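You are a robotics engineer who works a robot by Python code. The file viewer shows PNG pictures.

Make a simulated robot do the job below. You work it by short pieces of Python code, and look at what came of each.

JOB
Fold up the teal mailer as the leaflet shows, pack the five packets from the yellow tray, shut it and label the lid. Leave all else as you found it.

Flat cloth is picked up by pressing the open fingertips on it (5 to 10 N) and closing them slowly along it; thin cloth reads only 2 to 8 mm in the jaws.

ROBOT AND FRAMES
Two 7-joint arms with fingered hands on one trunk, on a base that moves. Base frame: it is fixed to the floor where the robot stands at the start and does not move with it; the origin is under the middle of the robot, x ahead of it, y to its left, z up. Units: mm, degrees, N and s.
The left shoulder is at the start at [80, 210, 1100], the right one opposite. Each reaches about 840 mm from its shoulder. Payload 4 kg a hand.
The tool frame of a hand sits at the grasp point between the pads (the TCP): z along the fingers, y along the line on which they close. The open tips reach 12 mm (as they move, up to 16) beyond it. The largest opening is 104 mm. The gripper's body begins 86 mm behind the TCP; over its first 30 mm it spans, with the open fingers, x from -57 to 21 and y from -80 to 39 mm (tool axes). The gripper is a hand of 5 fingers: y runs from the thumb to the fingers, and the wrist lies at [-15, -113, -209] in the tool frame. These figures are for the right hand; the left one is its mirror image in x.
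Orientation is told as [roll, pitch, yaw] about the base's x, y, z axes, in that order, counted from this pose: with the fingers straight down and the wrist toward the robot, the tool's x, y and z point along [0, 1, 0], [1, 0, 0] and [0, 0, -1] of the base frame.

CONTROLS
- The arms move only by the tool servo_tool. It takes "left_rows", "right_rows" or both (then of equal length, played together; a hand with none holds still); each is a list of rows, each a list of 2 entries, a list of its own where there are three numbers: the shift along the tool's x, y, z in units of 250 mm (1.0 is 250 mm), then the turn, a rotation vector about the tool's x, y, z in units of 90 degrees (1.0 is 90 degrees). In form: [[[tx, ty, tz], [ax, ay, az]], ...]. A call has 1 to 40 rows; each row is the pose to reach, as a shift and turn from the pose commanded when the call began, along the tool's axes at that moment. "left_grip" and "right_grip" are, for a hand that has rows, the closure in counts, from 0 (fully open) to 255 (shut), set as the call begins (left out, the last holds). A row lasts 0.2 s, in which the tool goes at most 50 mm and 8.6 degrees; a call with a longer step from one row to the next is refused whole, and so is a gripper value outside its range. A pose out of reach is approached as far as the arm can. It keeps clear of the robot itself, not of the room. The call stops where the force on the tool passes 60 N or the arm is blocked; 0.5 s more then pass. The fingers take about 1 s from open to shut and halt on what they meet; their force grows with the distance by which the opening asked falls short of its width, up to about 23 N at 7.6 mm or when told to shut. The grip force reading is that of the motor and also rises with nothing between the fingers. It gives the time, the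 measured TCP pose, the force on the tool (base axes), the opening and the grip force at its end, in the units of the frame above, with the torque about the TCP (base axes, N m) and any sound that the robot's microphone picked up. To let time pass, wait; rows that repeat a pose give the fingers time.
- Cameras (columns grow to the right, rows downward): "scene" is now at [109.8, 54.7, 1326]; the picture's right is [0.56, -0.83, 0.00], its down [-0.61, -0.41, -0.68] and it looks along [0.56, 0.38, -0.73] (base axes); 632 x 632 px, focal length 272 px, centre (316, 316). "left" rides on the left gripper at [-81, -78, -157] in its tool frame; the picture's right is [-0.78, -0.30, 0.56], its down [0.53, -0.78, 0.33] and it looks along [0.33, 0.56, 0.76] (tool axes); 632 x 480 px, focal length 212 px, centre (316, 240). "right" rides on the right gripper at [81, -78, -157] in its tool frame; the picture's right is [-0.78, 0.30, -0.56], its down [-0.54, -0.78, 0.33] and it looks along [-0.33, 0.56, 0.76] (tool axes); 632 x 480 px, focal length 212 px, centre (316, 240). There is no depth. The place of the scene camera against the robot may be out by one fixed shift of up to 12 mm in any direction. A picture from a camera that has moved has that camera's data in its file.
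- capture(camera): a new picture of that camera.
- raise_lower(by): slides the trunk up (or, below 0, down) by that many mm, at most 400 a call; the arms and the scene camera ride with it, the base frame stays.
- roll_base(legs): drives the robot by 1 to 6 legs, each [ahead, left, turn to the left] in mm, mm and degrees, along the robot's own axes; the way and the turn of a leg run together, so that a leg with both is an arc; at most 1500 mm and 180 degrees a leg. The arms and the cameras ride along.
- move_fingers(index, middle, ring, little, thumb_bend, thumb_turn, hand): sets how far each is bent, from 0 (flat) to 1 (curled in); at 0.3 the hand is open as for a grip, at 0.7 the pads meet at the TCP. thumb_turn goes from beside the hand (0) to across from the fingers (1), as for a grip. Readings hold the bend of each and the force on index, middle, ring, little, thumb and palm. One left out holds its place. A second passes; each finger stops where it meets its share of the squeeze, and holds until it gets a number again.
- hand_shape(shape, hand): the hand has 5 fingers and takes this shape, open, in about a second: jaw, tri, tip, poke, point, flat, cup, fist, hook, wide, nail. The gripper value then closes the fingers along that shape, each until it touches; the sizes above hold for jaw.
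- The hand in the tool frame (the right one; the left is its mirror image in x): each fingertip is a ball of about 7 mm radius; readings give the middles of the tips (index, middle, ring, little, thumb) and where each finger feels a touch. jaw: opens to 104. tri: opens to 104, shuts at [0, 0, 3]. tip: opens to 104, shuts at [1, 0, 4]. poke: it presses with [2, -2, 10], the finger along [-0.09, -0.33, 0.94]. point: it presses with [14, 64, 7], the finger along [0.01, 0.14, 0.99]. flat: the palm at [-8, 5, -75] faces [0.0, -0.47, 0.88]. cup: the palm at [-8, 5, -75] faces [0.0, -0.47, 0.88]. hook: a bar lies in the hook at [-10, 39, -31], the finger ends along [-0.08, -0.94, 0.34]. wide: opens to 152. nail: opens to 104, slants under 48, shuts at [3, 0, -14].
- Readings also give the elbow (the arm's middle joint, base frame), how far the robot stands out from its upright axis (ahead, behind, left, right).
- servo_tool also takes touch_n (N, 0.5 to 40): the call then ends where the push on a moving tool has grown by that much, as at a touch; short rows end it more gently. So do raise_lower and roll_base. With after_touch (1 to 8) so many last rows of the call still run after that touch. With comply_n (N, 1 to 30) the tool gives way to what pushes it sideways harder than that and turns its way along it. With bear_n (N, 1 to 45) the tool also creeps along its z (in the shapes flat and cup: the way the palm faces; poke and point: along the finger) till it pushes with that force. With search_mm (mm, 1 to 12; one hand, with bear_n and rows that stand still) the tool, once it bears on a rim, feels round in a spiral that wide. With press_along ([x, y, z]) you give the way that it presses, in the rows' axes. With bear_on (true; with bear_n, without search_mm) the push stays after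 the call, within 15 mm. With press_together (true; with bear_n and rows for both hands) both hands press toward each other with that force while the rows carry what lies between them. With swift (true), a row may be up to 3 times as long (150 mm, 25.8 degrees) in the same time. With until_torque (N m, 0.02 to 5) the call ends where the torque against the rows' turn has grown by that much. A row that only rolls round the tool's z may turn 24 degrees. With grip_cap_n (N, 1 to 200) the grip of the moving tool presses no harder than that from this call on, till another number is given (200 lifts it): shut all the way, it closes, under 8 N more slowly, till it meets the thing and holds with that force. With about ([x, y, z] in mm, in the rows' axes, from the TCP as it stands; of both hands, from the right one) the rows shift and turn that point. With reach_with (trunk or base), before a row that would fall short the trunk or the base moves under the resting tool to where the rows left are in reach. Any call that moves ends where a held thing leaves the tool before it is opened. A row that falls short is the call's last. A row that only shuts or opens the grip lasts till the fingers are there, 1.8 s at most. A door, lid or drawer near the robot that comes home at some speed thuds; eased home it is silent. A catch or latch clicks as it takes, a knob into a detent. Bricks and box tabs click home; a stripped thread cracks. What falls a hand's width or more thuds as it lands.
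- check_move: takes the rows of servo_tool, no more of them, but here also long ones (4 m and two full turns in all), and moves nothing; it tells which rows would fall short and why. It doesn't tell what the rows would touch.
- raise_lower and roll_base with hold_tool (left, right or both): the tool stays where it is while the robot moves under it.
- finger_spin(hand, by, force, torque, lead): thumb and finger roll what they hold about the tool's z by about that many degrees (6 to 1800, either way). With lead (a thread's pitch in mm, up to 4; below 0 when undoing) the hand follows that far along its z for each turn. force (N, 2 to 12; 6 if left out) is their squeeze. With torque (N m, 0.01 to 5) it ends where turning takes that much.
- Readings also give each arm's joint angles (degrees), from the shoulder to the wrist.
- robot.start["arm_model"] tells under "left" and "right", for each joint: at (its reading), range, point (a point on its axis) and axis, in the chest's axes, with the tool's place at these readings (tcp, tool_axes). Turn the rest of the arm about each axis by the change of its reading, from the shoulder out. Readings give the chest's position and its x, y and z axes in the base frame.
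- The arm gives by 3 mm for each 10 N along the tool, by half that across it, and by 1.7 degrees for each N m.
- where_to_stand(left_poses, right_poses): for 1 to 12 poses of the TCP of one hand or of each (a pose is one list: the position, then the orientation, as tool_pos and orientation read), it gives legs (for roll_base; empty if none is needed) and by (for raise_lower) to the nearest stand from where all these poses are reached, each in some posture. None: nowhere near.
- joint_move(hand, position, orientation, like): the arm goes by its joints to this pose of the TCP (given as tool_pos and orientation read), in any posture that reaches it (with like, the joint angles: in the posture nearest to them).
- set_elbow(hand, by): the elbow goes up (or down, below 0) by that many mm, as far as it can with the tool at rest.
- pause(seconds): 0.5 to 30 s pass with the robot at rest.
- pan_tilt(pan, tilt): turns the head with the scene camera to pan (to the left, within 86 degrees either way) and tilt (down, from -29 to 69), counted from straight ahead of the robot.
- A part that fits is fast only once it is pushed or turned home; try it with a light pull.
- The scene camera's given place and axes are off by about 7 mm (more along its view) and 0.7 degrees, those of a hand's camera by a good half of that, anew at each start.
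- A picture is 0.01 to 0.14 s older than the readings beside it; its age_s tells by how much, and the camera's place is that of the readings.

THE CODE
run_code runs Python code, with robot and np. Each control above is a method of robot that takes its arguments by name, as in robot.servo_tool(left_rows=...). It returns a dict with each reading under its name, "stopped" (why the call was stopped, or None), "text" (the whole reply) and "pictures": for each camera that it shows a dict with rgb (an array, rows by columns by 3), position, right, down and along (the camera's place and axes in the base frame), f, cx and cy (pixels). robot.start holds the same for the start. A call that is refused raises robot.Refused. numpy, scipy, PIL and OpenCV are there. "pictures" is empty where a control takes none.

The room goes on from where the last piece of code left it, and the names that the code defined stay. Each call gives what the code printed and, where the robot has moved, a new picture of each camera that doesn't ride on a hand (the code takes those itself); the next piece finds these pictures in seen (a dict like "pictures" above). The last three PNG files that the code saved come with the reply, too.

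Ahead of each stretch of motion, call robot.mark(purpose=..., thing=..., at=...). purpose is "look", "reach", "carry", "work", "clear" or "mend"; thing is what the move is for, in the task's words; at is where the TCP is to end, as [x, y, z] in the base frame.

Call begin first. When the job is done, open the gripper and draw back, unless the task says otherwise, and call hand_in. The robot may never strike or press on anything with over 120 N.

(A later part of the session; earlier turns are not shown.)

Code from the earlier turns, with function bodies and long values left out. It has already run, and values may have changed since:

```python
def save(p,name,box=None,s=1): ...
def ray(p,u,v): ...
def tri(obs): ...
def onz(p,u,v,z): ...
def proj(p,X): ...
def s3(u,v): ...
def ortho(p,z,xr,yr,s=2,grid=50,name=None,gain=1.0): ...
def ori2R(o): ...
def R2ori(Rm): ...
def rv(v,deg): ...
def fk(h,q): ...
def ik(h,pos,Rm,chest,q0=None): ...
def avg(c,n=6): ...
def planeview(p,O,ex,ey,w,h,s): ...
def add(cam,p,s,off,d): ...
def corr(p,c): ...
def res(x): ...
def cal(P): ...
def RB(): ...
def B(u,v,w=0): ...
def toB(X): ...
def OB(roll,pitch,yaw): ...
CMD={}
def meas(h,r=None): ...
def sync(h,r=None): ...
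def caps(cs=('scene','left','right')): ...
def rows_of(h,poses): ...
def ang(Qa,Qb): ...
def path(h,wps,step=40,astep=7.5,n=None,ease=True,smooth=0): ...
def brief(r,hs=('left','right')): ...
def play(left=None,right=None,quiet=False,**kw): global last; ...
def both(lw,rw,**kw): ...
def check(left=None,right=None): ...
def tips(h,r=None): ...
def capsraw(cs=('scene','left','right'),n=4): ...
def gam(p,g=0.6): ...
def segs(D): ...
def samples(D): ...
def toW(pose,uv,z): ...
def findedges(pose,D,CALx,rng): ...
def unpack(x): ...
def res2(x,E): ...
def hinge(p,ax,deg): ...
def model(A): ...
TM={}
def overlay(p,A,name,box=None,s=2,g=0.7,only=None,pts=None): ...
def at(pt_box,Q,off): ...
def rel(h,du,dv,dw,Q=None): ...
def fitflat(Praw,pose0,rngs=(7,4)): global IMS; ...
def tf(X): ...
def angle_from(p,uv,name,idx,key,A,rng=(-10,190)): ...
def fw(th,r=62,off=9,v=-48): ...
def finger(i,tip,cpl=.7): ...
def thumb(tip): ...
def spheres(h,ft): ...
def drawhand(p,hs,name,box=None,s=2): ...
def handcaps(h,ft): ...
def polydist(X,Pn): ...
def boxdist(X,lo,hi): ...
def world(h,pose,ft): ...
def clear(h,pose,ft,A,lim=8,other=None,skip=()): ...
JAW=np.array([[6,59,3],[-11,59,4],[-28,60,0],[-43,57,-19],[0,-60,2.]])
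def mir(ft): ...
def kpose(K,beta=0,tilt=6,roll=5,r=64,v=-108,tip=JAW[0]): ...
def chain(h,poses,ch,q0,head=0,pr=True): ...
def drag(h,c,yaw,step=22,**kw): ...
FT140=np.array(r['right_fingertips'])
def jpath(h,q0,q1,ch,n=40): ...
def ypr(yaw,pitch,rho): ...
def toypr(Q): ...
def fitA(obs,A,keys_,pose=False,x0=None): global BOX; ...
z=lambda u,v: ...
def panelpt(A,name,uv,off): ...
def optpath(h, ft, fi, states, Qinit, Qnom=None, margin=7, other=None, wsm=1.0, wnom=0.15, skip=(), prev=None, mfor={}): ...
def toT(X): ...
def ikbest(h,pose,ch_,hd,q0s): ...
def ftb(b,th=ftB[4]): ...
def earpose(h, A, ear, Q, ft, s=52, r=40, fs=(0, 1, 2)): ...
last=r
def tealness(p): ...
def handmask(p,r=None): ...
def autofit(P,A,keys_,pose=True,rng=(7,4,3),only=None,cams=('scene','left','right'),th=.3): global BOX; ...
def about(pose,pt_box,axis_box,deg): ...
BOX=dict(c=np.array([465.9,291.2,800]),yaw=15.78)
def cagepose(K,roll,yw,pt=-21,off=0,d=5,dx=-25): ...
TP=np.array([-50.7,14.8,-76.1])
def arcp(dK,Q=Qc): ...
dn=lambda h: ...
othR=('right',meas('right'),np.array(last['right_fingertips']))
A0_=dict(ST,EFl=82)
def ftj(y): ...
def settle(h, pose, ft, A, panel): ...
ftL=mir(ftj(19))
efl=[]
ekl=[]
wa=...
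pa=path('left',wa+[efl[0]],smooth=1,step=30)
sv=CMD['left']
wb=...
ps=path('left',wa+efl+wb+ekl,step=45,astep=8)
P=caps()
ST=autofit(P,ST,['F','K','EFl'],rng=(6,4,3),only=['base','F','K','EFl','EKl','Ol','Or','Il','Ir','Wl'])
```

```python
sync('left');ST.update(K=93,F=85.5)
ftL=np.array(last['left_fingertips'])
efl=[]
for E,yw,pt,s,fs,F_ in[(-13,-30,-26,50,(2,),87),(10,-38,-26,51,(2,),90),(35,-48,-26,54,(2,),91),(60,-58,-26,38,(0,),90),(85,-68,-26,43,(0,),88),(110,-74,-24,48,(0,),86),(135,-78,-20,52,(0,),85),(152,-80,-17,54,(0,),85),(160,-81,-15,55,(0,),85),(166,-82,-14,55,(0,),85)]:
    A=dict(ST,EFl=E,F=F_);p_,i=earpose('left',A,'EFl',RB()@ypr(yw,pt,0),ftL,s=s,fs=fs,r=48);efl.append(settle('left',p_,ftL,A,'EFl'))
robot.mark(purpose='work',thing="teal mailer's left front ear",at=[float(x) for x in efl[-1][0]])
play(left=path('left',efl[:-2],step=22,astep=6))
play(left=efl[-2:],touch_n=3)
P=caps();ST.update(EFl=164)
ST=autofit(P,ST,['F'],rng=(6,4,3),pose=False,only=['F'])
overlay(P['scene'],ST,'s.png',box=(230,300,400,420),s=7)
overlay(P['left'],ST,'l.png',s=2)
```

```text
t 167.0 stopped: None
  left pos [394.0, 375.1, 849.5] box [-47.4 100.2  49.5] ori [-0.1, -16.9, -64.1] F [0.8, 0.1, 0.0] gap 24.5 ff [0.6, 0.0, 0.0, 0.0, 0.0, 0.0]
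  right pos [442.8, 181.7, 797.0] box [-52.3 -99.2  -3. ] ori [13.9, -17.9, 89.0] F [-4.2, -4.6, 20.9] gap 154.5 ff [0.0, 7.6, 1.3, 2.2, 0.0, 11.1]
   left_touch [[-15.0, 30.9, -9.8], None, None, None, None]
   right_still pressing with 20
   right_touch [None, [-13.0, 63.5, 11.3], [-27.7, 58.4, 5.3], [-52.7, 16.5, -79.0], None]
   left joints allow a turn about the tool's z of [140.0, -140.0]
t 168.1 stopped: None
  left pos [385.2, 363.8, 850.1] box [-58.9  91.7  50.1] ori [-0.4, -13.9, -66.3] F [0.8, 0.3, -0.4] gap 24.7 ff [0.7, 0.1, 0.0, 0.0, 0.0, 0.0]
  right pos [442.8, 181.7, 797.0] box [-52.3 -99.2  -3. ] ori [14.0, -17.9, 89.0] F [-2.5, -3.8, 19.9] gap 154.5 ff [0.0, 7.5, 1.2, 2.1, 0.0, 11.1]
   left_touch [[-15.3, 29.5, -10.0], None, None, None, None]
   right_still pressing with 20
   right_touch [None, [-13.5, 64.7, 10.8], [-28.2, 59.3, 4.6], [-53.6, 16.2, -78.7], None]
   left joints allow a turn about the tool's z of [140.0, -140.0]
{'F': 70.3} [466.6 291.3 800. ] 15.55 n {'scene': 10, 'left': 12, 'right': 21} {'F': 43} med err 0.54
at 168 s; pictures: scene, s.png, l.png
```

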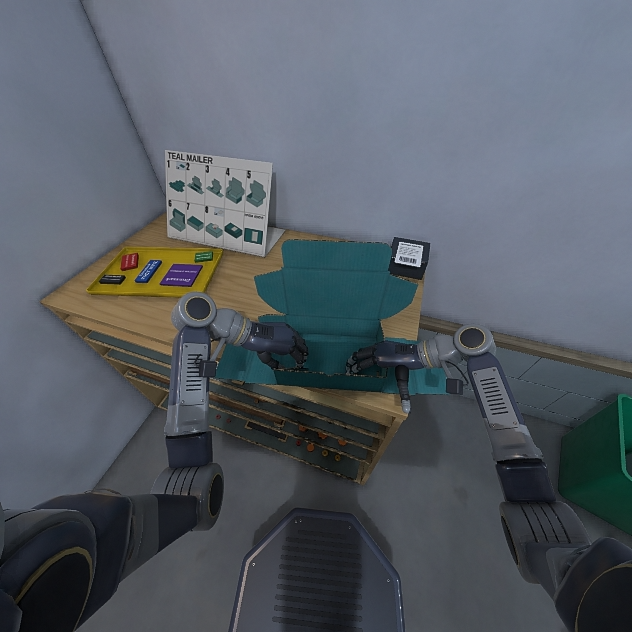

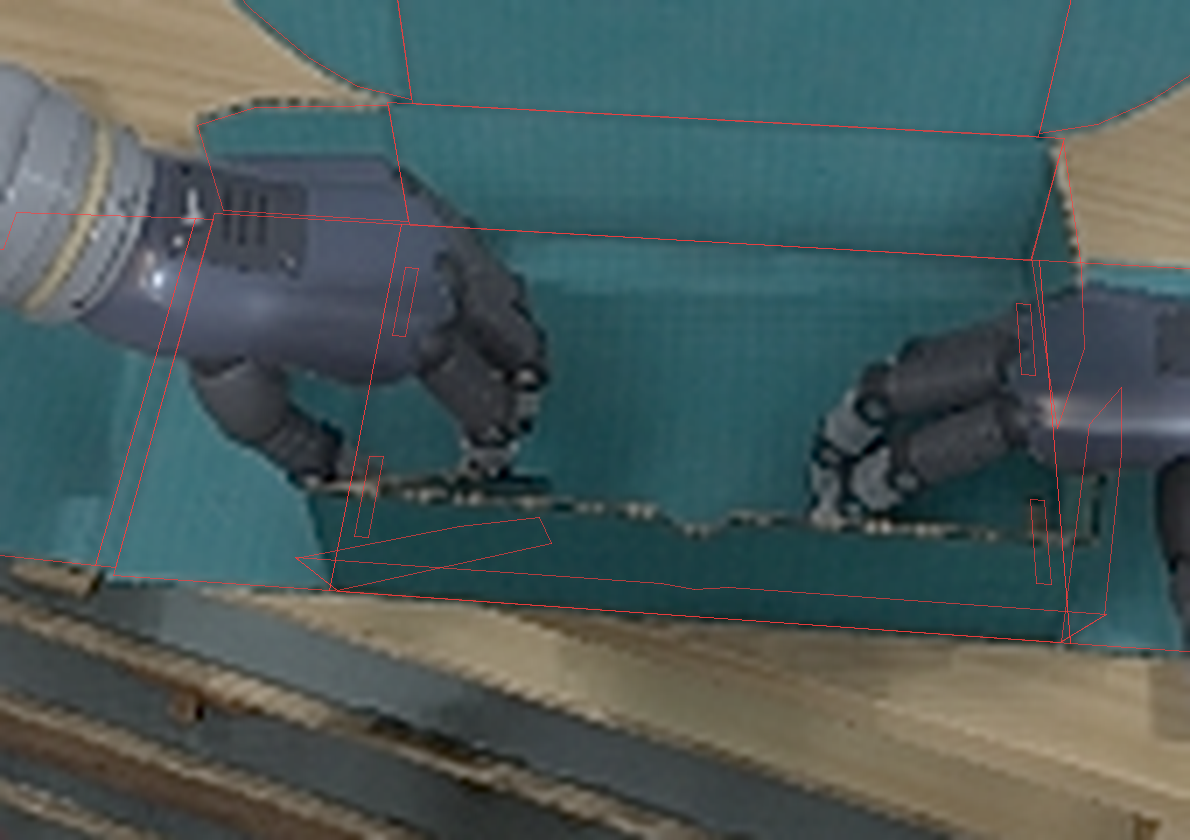

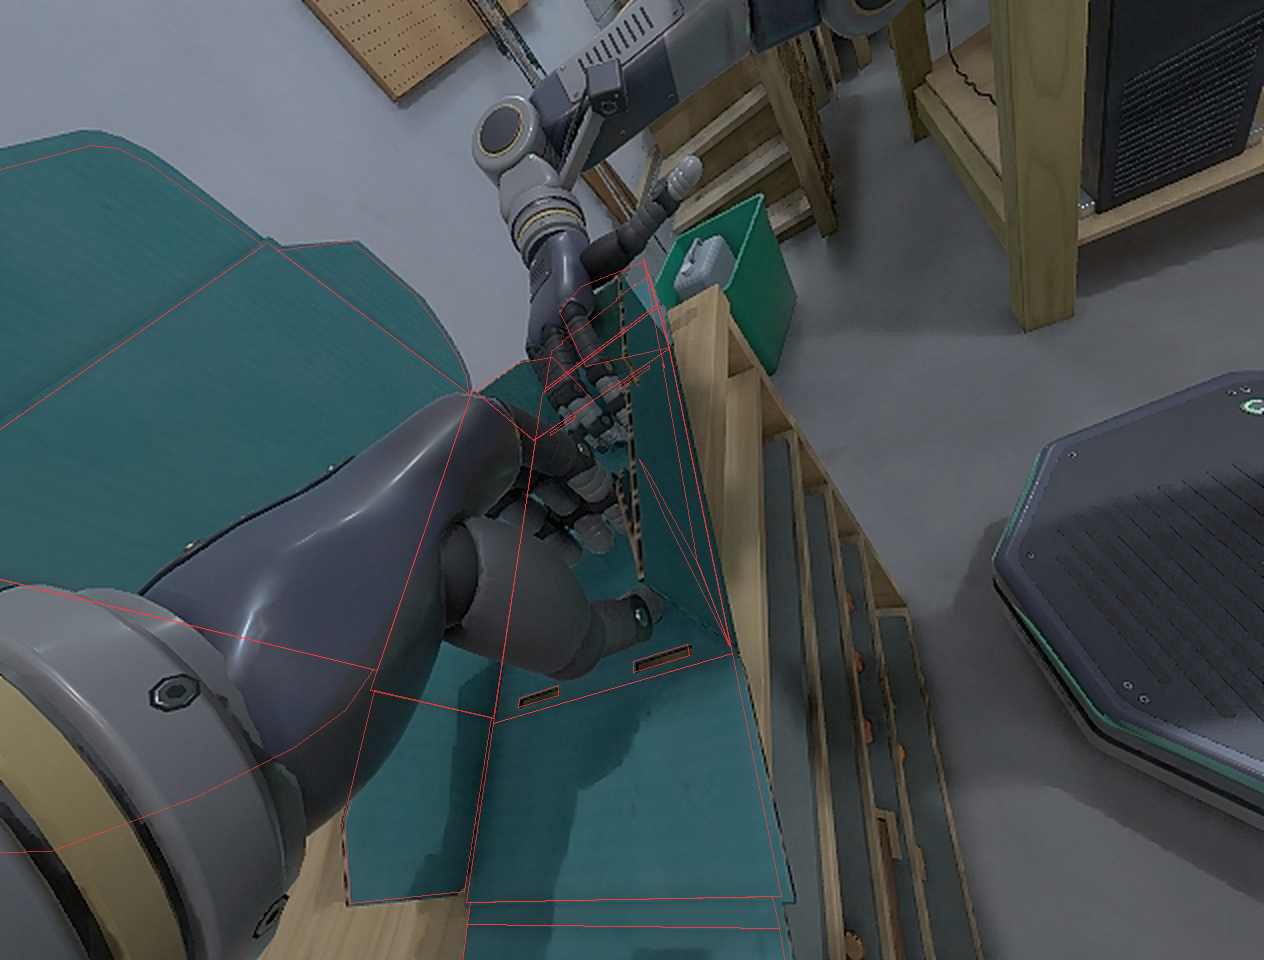

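```python
ST.update(F=86,EFl=84,K=93)
ekl=[]
for E,yw,pt,s,r_ in[(-20,-78,-22,54,52),(0,-78,-22,54,52),(30,-76,-22,54,52),(60,-70,-20,54,52),(85,-62,-16,54,54),(110,-52,-9,54,56),(135,-40,-3,56,57),(152,-28,-8,57,56),(160,-22,-13,57,55),(166,-18,-18,57,54)]:
    A=dict(ST,EKl=E);p_,i=earpose('left',A,'EKl',RB()@ypr(yw,pt,0),ftL,s=s,fs=(0,),r=r_);ekl.append(settle('left',p_,ftL,A,'EKl'))
robot.mark(purpose='reach',thing="teal mailer's left back ear",at=[float(x) for x in ekl[0][0]])
play(left=path('left',wb+[ekl[0]],smooth=1,step=32))
robot.mark(purpose='work',thing="teal mailer's left back ear",at=[float(x) for x in ekl[-1][0]])
play(left=path('left',ekl[1:-2],step=20,astep=6))
P=caps();ST.update(EKl=152)
overlay(P['scene'],ST,'s.png',box=(230,280,430,420),s=6)
overlay(P['left'],ST,'l.png',s=2)
overlay(P['right'],ST,'r.png',s=2)
```

```text
t 170.6 stopped: None
  left pos [516.1, 507.4, 852.1] box [105.7 194.9  52.1] ori [0.3, -22.0, -62.2] F [0.1, 8.7, 3.6] gap 24.1 ff [9.6, 5.1, 0.0, 0.0, 0.1, 0.0]
  right pos [441.6, 181.9, 795.8] box [-53.4 -98.7  -4.2] ori [14.0, -18.0, 88.8] F [-3.9, -5.4, 19.4] gap 154.5 ff [0.0, 7.6, 1.2, 1.5, 0.0, 10.7]
   left_touch [[-3.1, 28.1, -6.2], [8.4, 15.8, 5.1], None, None, None]
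   right_still pressing with 20
   right_touch [None, [-14.4, 64.0, 11.1], [-27.3, 58.9, 4.9], [-53.1, 15.7, -78.9], None]
   left joints allow a turn about the tool's z of [30.0, -220.0]
t 173.7 stopped: None
  left pos [456.9, 396.3, 856.7] box [ 18.9 103.8  56.7] ori [-0.5, -8.6, -9.9] F [0.4, 12.9, 0.3] gap 26.1 ff [18.4, 28.2, 0.0, 0.0, 0.1, 0.0]
  right pos [442.3, 182.0, 796.4] box [-52.7 -98.8  -3.6] ori [13.8, -18.3, 88.2] F [-2.5, -5.4, 20.8] gap 154.5 ff [0.1, 7.3, 2.6, 0.7, 0.0, 11.3]
   left_touch [[-6.8, 22.7, 4.3], [8.4, 39.1, -10.1], None, None, None]
   right_still pressing with 20
   right_touch [None, [-15.2, 65.0, 9.9], [-29.0, 59.7, 5.1], [-52.5, 14.2, -79.4], None]
   left joints allow a turn about the tool's z of [190.0, -210.0]
at 174 s; pictures: scene, s.png, l.png, r.png
```

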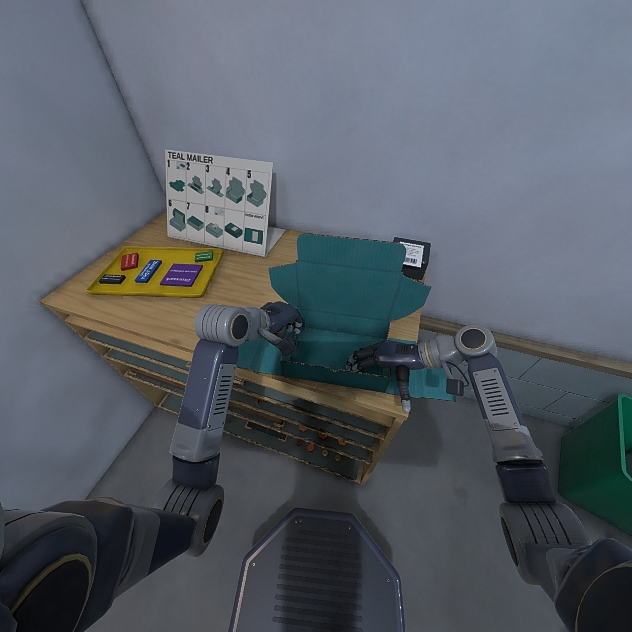

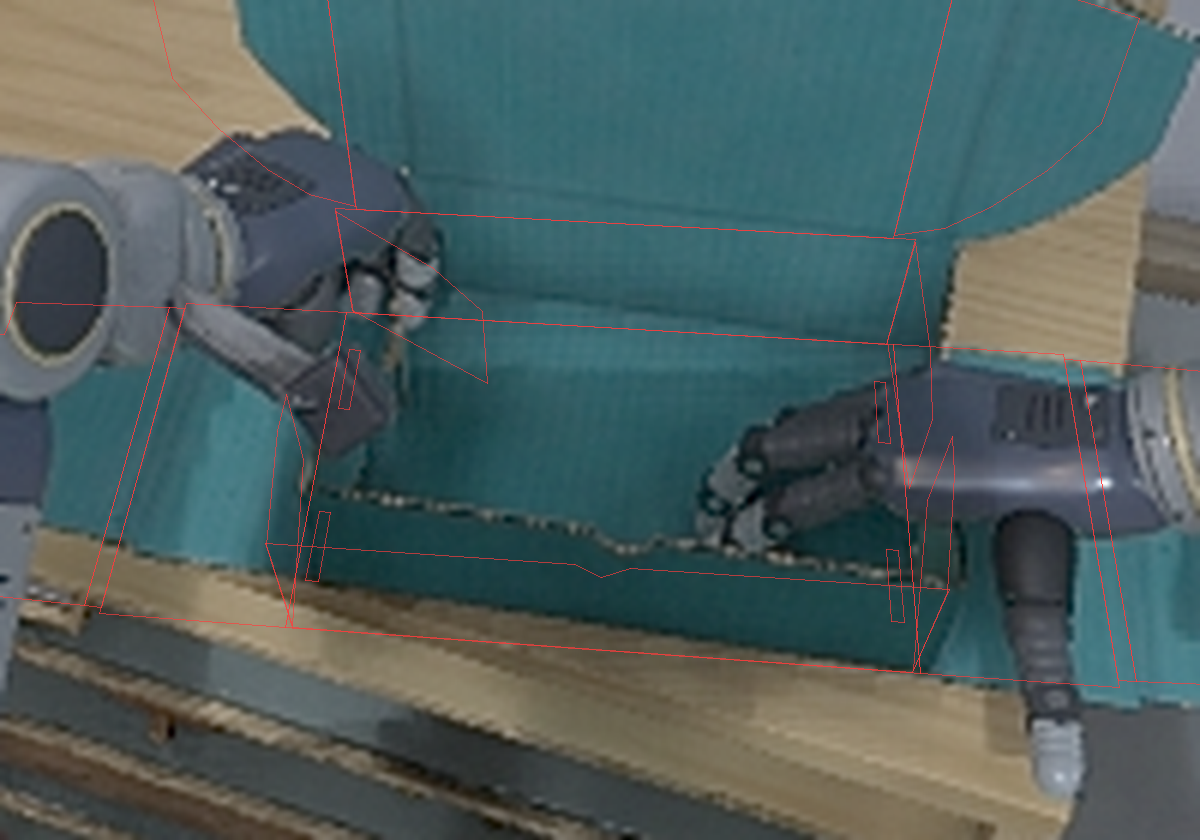

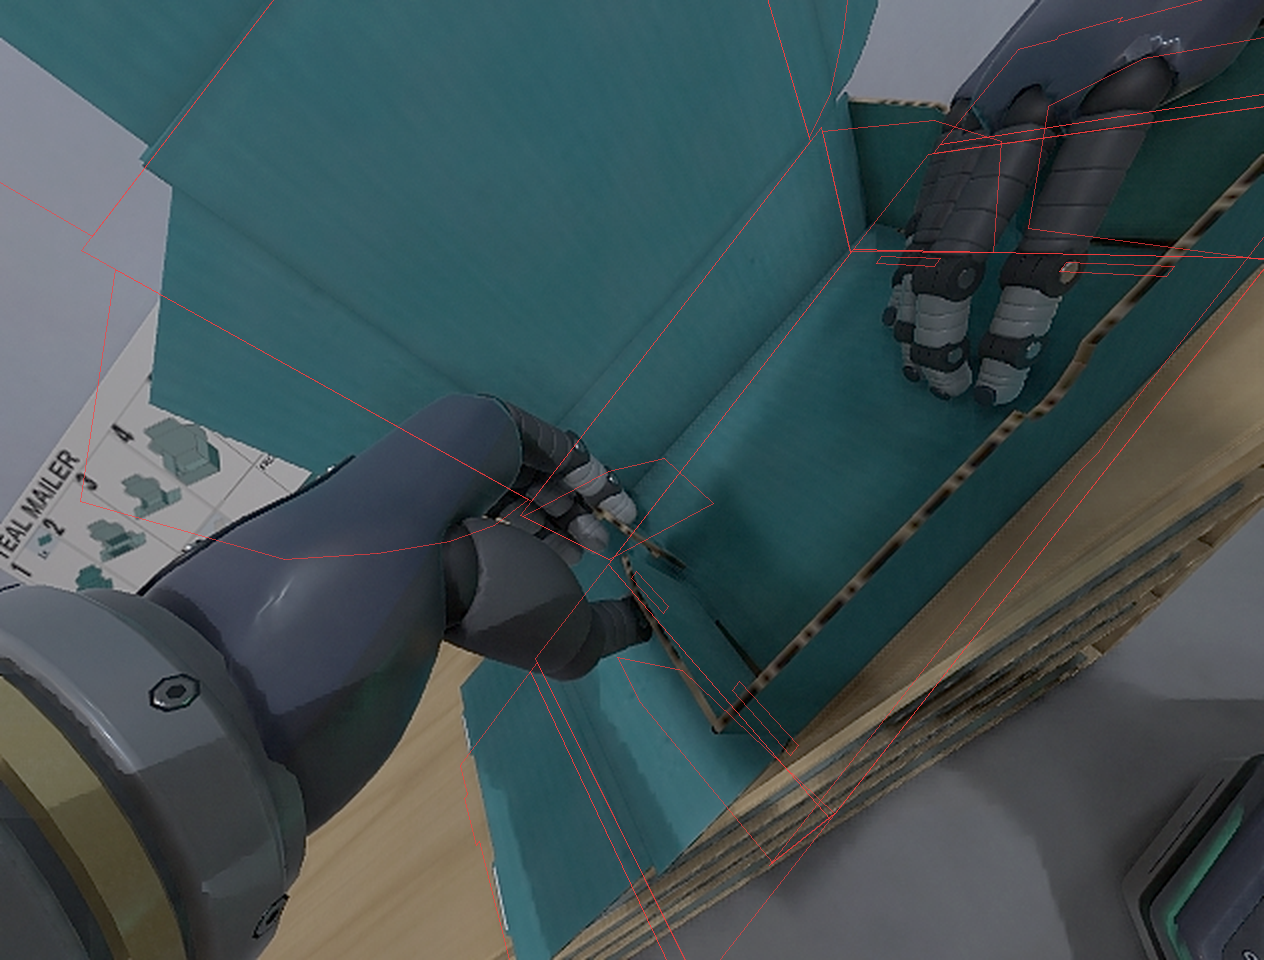

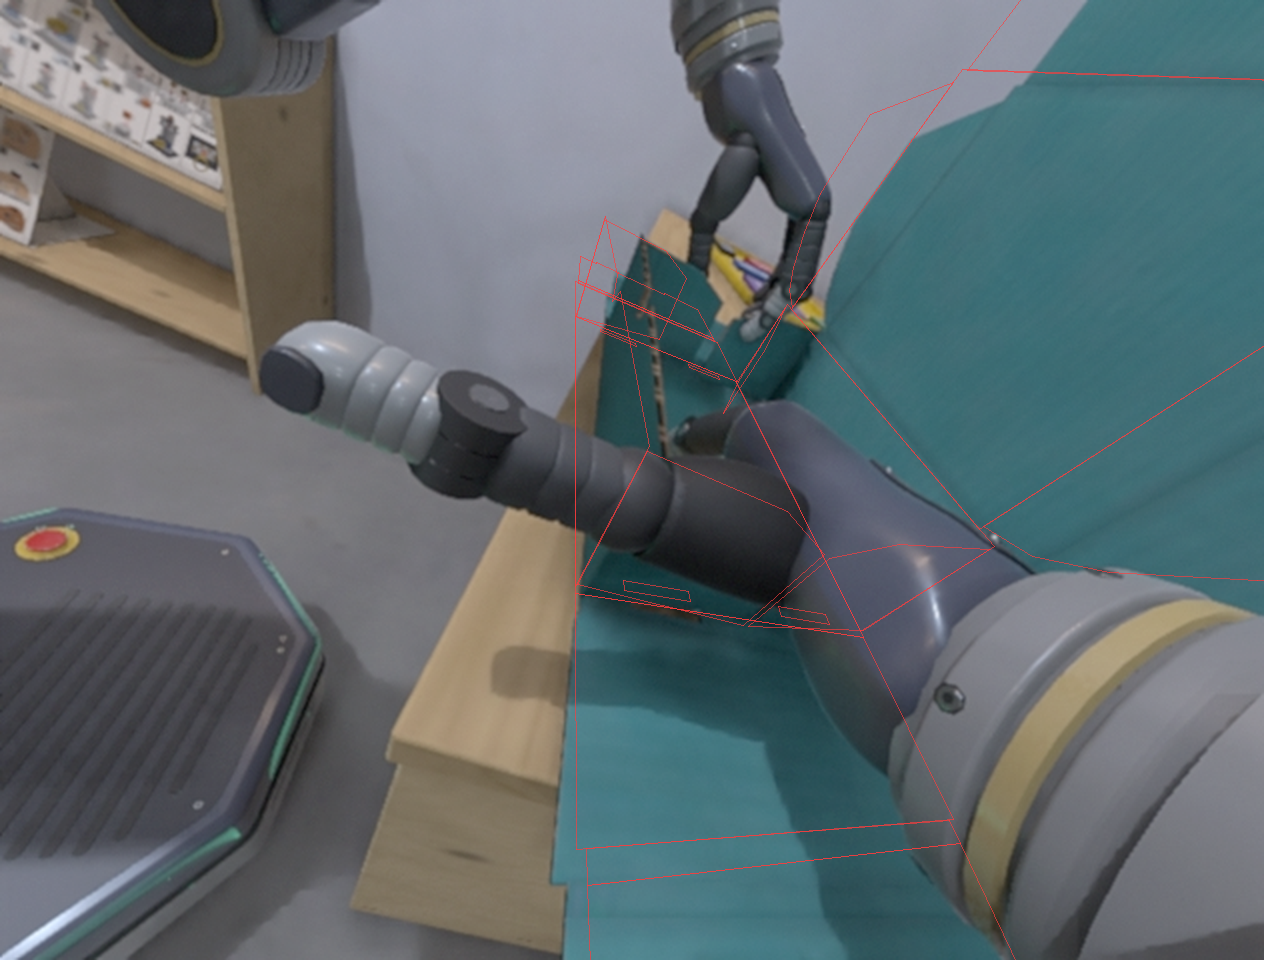

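```python
Sx=P['scene'];sc=lambda x,y:(230+x/6,280+y/6)
BOXprev=dict(BOX)
ST=fitA([(Sx,'F',5,sc(305,490)),(Sx,'F',1,sc(950,586)),(Sx,'F',0,sc(915,672)),(Sx,'K',1,sc(960,240)),(Sx,'F',3,sc(625,550)),(P['left'],'F',5,(359,366)),(P['left'],'K',1,(423,48))],ST,['F','K'],pose=True)
ST['EKl']=95
ST=autofit(P,ST,['K','L'],rng=(6,4,3),only=['base','K','L','T','Ol','Or','Il','Ir','Wl','Wr'])
print(toB(tips('left')),last['left_torque'],RB().T@np.array(last['left_force']),toypr(RB().T@meas('left')[1]))
pm=meas('left')
for t in last['left_touch'][:2]: print(toB(pm[0]+pm[1]@np.array(t)))
pm=meas('right');print('right contact',toB(pm[0]+pm[1]@TP),toB(tips('right')))
for uv in[(-79,124),(-74,278),(74,278),(-79,-124),(74,-278),(-74,-278)]: print(uv,toT(B(*uv)))
overlay(P['scene'],ST,'s.png',box=(200,220,480,420),s=4.5)
overlay(P['left'],ST,'l.png',box=(200,130,480,400),s=4.5,g=.55)
overlay(P['right'],ST,'r.png',box=(270,70,450,230),s=6,g=.55)
```

```text
{'F': np.float64(90.0), 'K': np.float64(92.4)} {'c': array([480.4, 279.6, 800. ]), 'yaw': np.float64(10.997859755961937)} [-0.4 -1.   3.6 -1.7  3.2  0.   1.1  0.1  0.5 -1.4 -0.4  1.2 -0.1 -0.9]
{'K': 92.3, 'L': -0.6} [482.7 276.6 800. ] 10.16 n {'scene': 61, 'left': 17, 'right': 53} {'base': 17, 'K': 1, 'T': 27, 'Wl': 37, 'Ol': 18, 'Wr': 15, 'Or': 11, 'Ir': 1, 'L': 1, 'Il': 3} med err 0.44
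[[ 16.5 104.6  54.5]
 [ 16.9 126.7  55.4]
 [ 24.5 140.5  58.5]
 [ 29.6 156.5  70.7]
 [-22.3 129.5  50.6]] [-0.39, -0.3, 0.83] [ 2.7 12.6  0.3] [-20.6  -8.6  -0.7]
[ 15.1 108.1  55.9]
[ 33.5 117.6  72.5]
right contact [   8.4 -105.2   59.7] [[ -51.6  -29.9   13.6]
 [ -34.3  -29.2   10.7]
 [ -17.9  -33.4    9.3]
 [   0.4  -45.9   21.1]
 [-153.  -142.3   88.9]]
(-79, 124) [  3.7 296.  800. ]
(-74, 278) [-14.5 449.  800. ]
(74, 278) [131.8 471.2 800. ]
(-79, -124) [ 40.9  50.8 800. ]
(74, -278) [215.3 -78.5 800. ]
(-74, -278) [  68.9 -100.7  800. ]
at 174 s; pictures: s.png, l.png, r.png
```

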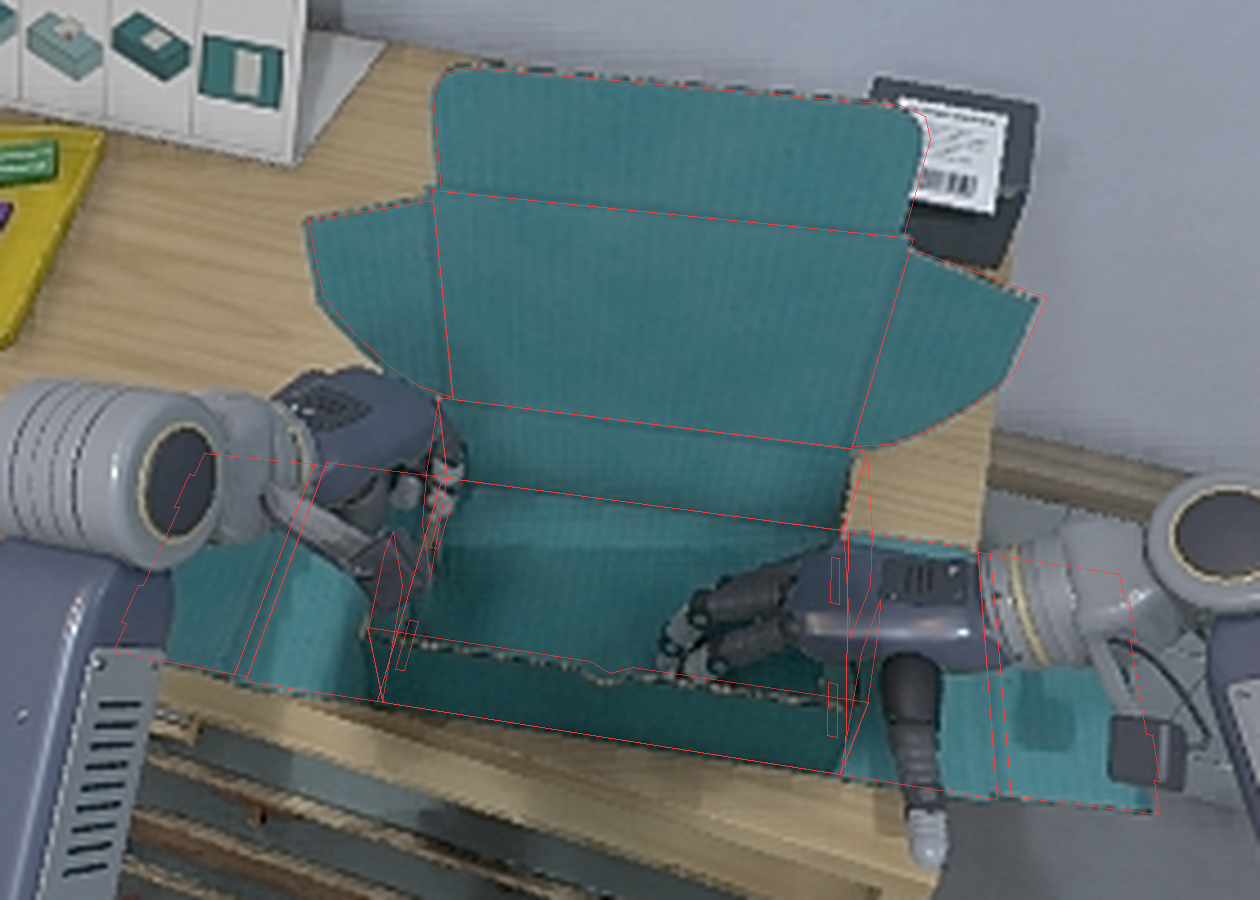

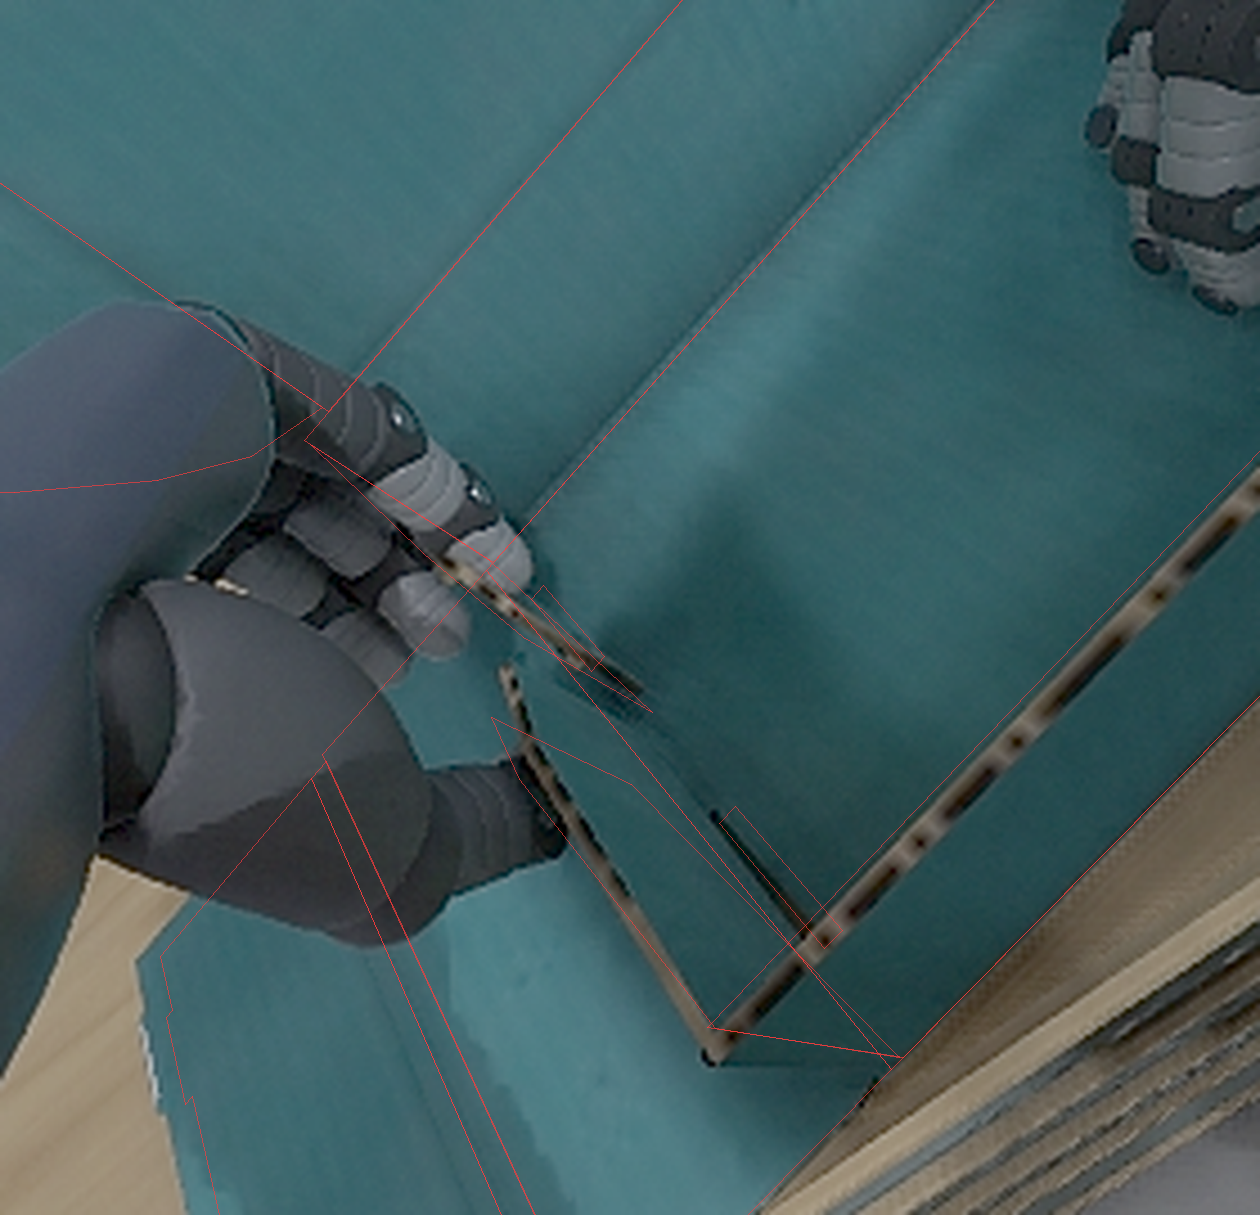

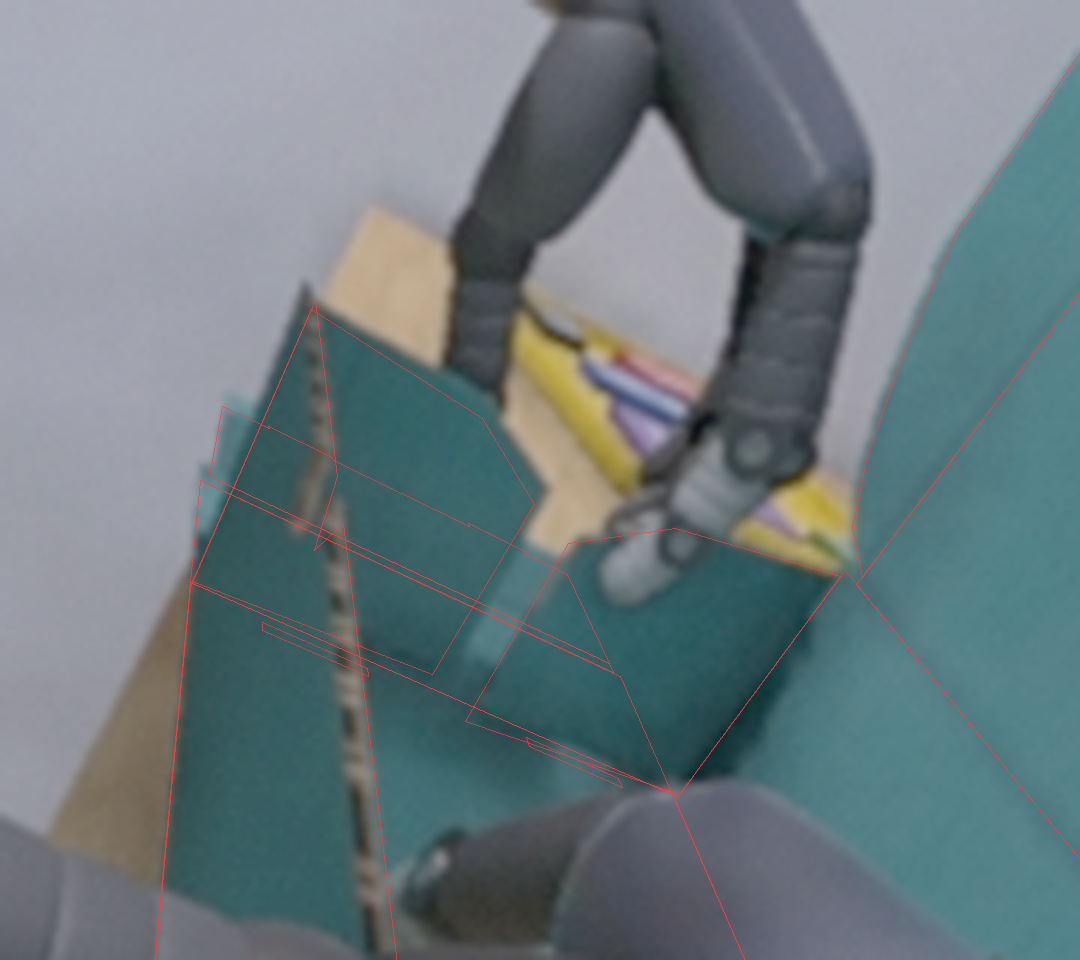

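```python
BOX=dict(c=np.array([481.5,278.5,800]),yaw=10.6)
c0=CMD['left'];fk_=toB(meas('left')[0]+meas('left')[1]@np.array([2,28,-3.]));print(fk_,toB(c0[0]),toB(meas('left')[0]))
pe=about(c0,fk_,(0,0,1),21);pe=(pe[0]+RB()@np.array([0,7,1.]),pe[1])
ps=path('left',[pe],astep=6)
for p_ in ps: print(toB(p_[0]),[c for c in clear('left',p_,ftL,dict(ST,EKl=95,EFl=84),lim=8,other=othR) if c[2]!='EKl'][:5])
check(left=ps)
robot.mark(purpose='mend',thing="teal mailer's left back ear",at=[float(x) for x in pe[0]])
play(left=ps);print(toB(tips('left')))
```

```text
[ 23.7 112.7  63.8] [ -2.5 110.3  56.5] [ -2.5 120.3  56.7]
[ -2.2 110.   56.6] [(-6, 't.1', 'EFl'), (-3, 't.2', 'EFl')]
[ -1.5 109.5  56.9] [(-2, 't.1', 'EFl'), (0, 't.2', 'EFl')]
[ -0.9 108.9  57.1] [(2, 't.1', 'EFl'), (4, 't.2', 'EFl')]
[ -0.2 108.4  57.4] [(5, 't.1', 'EFl'), (7, 't.2', 'EFl')]
[  0.1 108.1  57.5] [(7, 't.1', 'EFl')]
every row is in reach
left fingertips at the last pose, as now bent (base frame): [[487.0, 385.0, 856.0], [480.0, 404.0, 855.0], [476.0, 416.0, 858.0], [474.0, 432.0, 871.0], [442.0, 384.0, 851.0]]
t 175.4 stopped: None
  left pos [459.8, 386.4, 856.1] box [ -1.5 110.1  56.1] ori [-0.1, -8.1, 8.7] F [-1.2, 0.6, -2.2] gap 23.2 ff [1.8, 2.6, 0.0, 0.0, 0.3, 0.1]
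  right pos [442.4, 181.1, 795.0] box [-56.3 -88.5  -5. ] ori [13.8, -17.9, 88.8] F [-2.0, -3.0, 19.7] gap 154.5 ff [0.0, 5.0, 2.2, 0.6, 0.0, 12.9]
   left_touch [[-1.1, 18.4, 3.2], [5.2, 33.8, -8.8], None, None, None]
   right_still pressing with 20
   right_touch [None, [-15.2, 64.5, 9.4], [-29.2, 59.5, 5.2], [-52.1, 13.5, -78.8], None]
   left joints allow a turn about the tool's z of [210.0, -180.0]
[[ 19.2 103.4  54.7]
 [ 14.  120.2  55.3]
 [ 18.4 136.8  58.2]
 [ 19.7 152.5  71. ]
 [-18.8 111.7  51.2]]
at 175 s; pictures: scene
```

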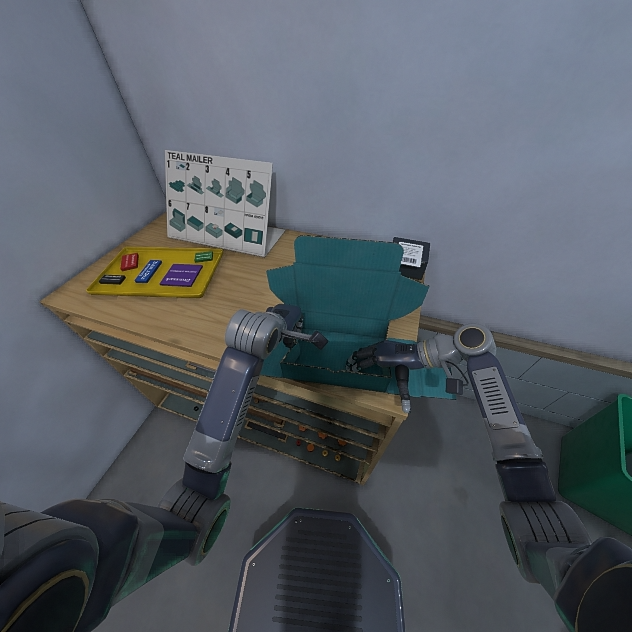

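```python
r=robot.move_fingers(hand='left',index=1.0);last=r;brief(r);print(r['left_fingertips'],r['left_bend']);print(toB(tips('left')))
P=caps()
ST=autofit(P,ST,['K','L'],rng=(6,4,3),only=['base','K','L','T','Ol','Or','Il','Ir','Wl','Wr'])
overlay(P['left'],ST,'l.png',box=(200,130,480,400),s=4.5,g=.55)
overlay(P['right'],ST,'r.png',box=(270,70,450,230),s=6,g=.55)
```

```text
t 176.4 stopped: None
  left pos [460.6, 388.1, 857.1] box [ -0.4 111.6  57.1] ori [0.1, -7.9, 8.8] F [-1.1, 1.1, 0.1] gap 20.9 ff [1.5, 3.0, 0.1, 0.1, 0.1, 0.1]
  right pos [442.5, 181.2, 795.0] box [-56.2 -88.5  -5. ] ori [13.8, -17.9, 88.8] F [-1.5, -4.4, 19.6] gap 154.5 ff [0.1, 5.1, 2.2, 0.8, 0.0, 12.9]
   left_mean force [-0.93, 0.7, -1.01]
   left_touch [[-2.4, 14.6, 5.2], [4.7, 32.8, -8.0], None, None, None]
   right_mean force [-1.94, -3.24, 19.86]
   right_still pressing with 20
   right_touch [None, [-15.9, 65.2, 9.9], [-28.7, 59.8, 4.9], [-51.5, 13.8, -78.8], None]
[[-7.7, 17.9, 5.4], [12.1, 16.0, 2.5], [27.4, 19.1, 0.5], [43.1, 21.7, -12.0], [0.5, -18.9, 2.7]] [0.61, 0.65, 0.61, 0.61, 0.62, 1.0]
[[ 17.8 103.3  54.2]
 [ 16.2 123.2  56.8]
 [ 19.4 138.4  59.3]
 [ 20.8 154.   72. ]
 [-18.7 112.7  51.8]]
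{'K': 92.0, 'L': -0.1} [479.1 279.  800. ] 10.54 n {'scene': 57, 'left': 6, 'right': 31} {'base': 17, 'K': 1, 'T': 22, 'Wl': 28, 'Ol': 4, 'Wr': 15, 'Or': 2, 'Ir': 1, 'L': 1, 'Il': 3} med err 0.45
at 176 s; pictures: scene, l.png, r.png
```

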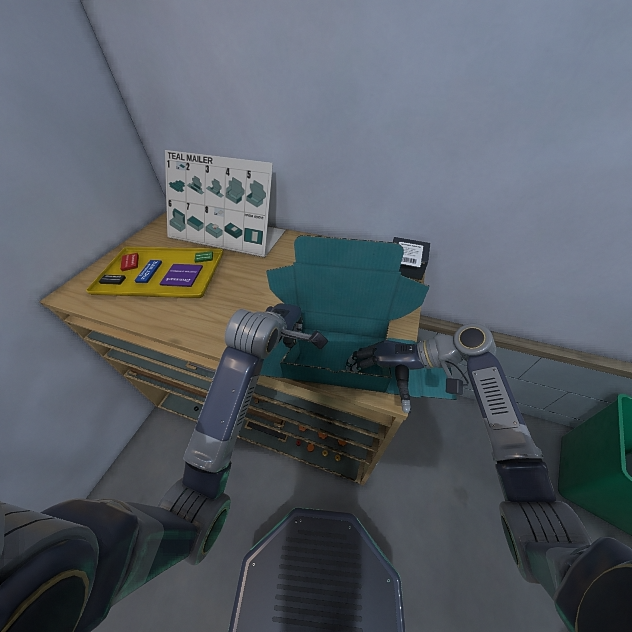

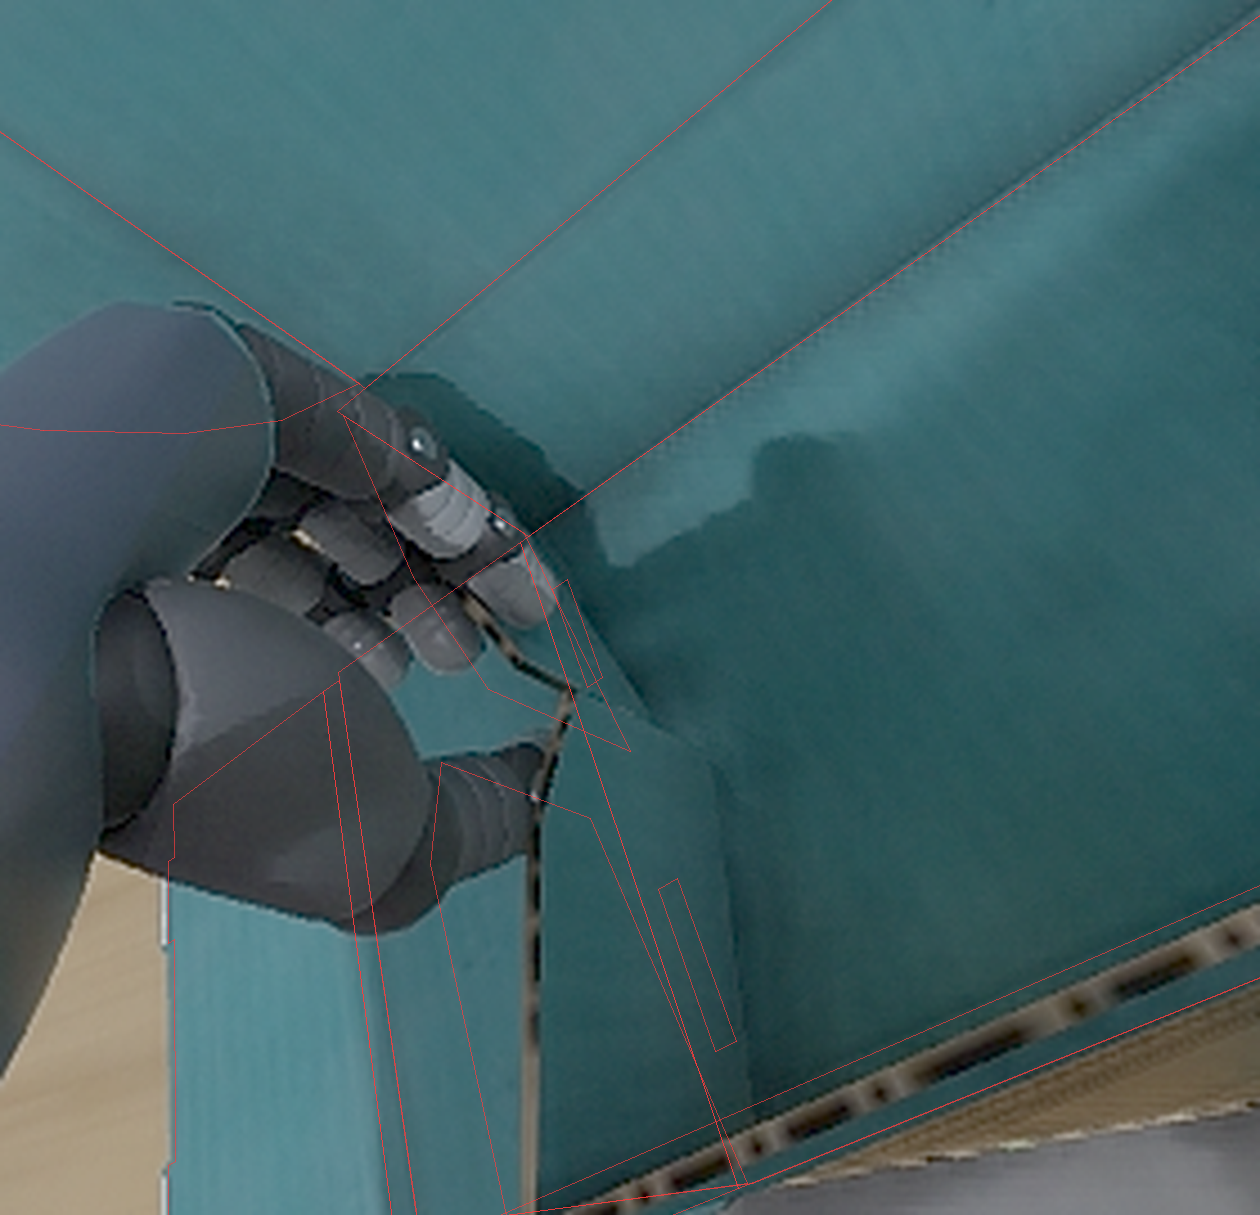

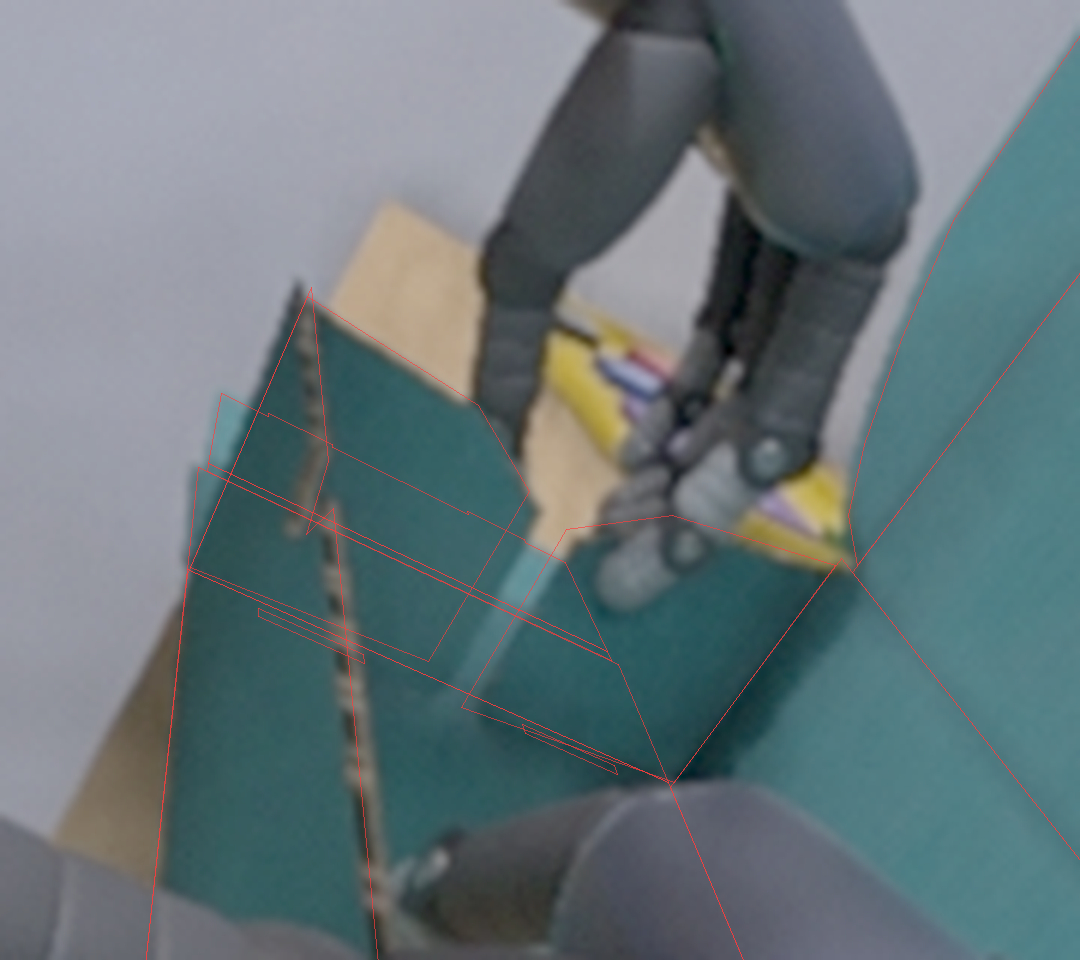

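```python
BOX=dict(c=np.array([480.5,278.8,800]),yaw=10.55);ST.update(K=92.3,L=-.5,F=88,EFl=84,EKr=100,EFr=95)
sync('left');othR=('right',meas('right'),np.array(last['right_fingertips']))
def ekl_make(lst):
    out=[]
    for E,yw,pt,s,r_ in lst:
        A=dict(ST,EKl=E);p_,i=earpose('left',A,'EKl',RB()@ypr(yw,pt,0),ftL,s=s,fs=(0,),r=r_);out.append(settle('left',p_,ftL,A,'EKl'))
    return out
ekl=ekl_make([(22,-72,-24,58,50),(45,-70,-22,56,50),(65,-68,-20,54,52),(85,-62,-16,54,54),(110,-52,-9,54,56),(135,-40,-3,56,57),(152,-28,-8,57,56),(160,-22,-13,57,55),(167,-18,-18,57,54)])
u1=rel('left',-2,0,26);u2=(B(10,160,86),RB()@ypr(-35,-18,0));u3=(ekl[0][0]+RB()@np.array([-3,4,30.]),ekl[0][1])
ps=path('left',[u1,u2,u3],step=25,smooth=0)
for p_ in ps: print(toB(p_[0]),clear('left',p_,ftL,dict(ST,EKl=50),lim=12,other=othR)[:5])
check(left=ps)
robot.mark(purpose='mend',thing="teal mailer's left back ear",at=[float(x) for x in u3[0]])
r=play(left=path('left',[u1],step=13))
if r['stopped']: r=play(left=path('left',[u1],step=13))
P=caps()
overlay(P['left'],ST,'l.png',box=(200,130,480,400),s=4.5,g=.55)
overlay(P['scene'],ST,'s.png',box=(230,280,430,420),s=6)
```

```text
[ -0.5 111.1  69.2] [(6, 't.2', 'EFl'), (7, 't.1', 'EFl')]
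[ -0.5 115.4  83.4] [(5, 't.2', 'EFl')]
[  1.9 125.7  84. ] [(3, 't.2', 'EFl'), (11, 't.1', 'EFl')]
[  4.3 135.9  84.6] [(11, 't.2', 'EFl'), (12, 'f2.2', 'EKl')]
[  6.7 146.2  85.2] []
[  9.2 156.4  85.8] [(12, 'f1.2', 'EKl')]
[ 16.5 165.4  84.8] [(12, 'f1.2', 'EKl'), (12, 'f2.0', 'Wl')]
[ 26.4 173.8  83. ] [(4, 'f2.0', 'Wl'), (5, 'f2.1', 'Wl'), (8, 'f0.2', 'EKl')]
[ 36.3 182.1  81.3] [(2, 'f2.0', 'Wl'), (3, 'f2.1', 'Wl'), (5, 'f1.0', 'Wl'), (6, 'f1.1', 'Wl'), (10, 'f0.2', 'EKl')]
[ 46.2 190.5  79.5] [(1, 'f1.0', 'Wl'), (2, 'f1.1', 'Wl'), (8, 'f2.0', 'Wl'), (9, 'f2.1', 'Wl')]
[ 56.1 198.8  77.7] [(4, 'f1.0', 'Wl'), (5, 'f1.1', 'Wl'), (11, 'f0.0', 'Wl')]
[ 61.1 203.   76.8] [(8, 'f1.0', 'Wl'), (9, 'f1.1', 'Wl'), (11, 'f0.0', 'Wl')]
every row is in reach
left fingertips at the last pose, as now bent (base frame): [[506.0, 469.0, 878.0], [520.0, 480.0, 880.0], [536.0, 485.0, 884.0], [549.0, 496.0, 895.0], [496.0, 502.0, 865.0]]
t 177.6 stopped: None
  left pos [459.1, 385.0, 882.6] box [ -1.6 108.3  82.6] ori [0.2, -7.9, 8.7] F [0.7, -0.1, -1.3] gap 15.4 ff [0.0, 0.1, 0.0, 0.0, 0.0, 0.0]
  right pos [442.4, 181.1, 794.9] box [-55.3 -89.1  -5.1] ori [13.8, -17.9, 88.9] F [-2.2, -3.5, 20.6] gap 154.5 ff [0.1, 4.9, 2.3, 0.7, 0.1, 13.2]
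   right_still pressing with 20
   right_touch [None, [-15.0, 64.9, 11.1], [-29.0, 60.3, 4.6], [-52.3, 14.0, -79.0], None]
   left joints allow a turn about the tool's z of [210.0, -190.0]
at 178 s; pictures: scene, l.png, s.png
```

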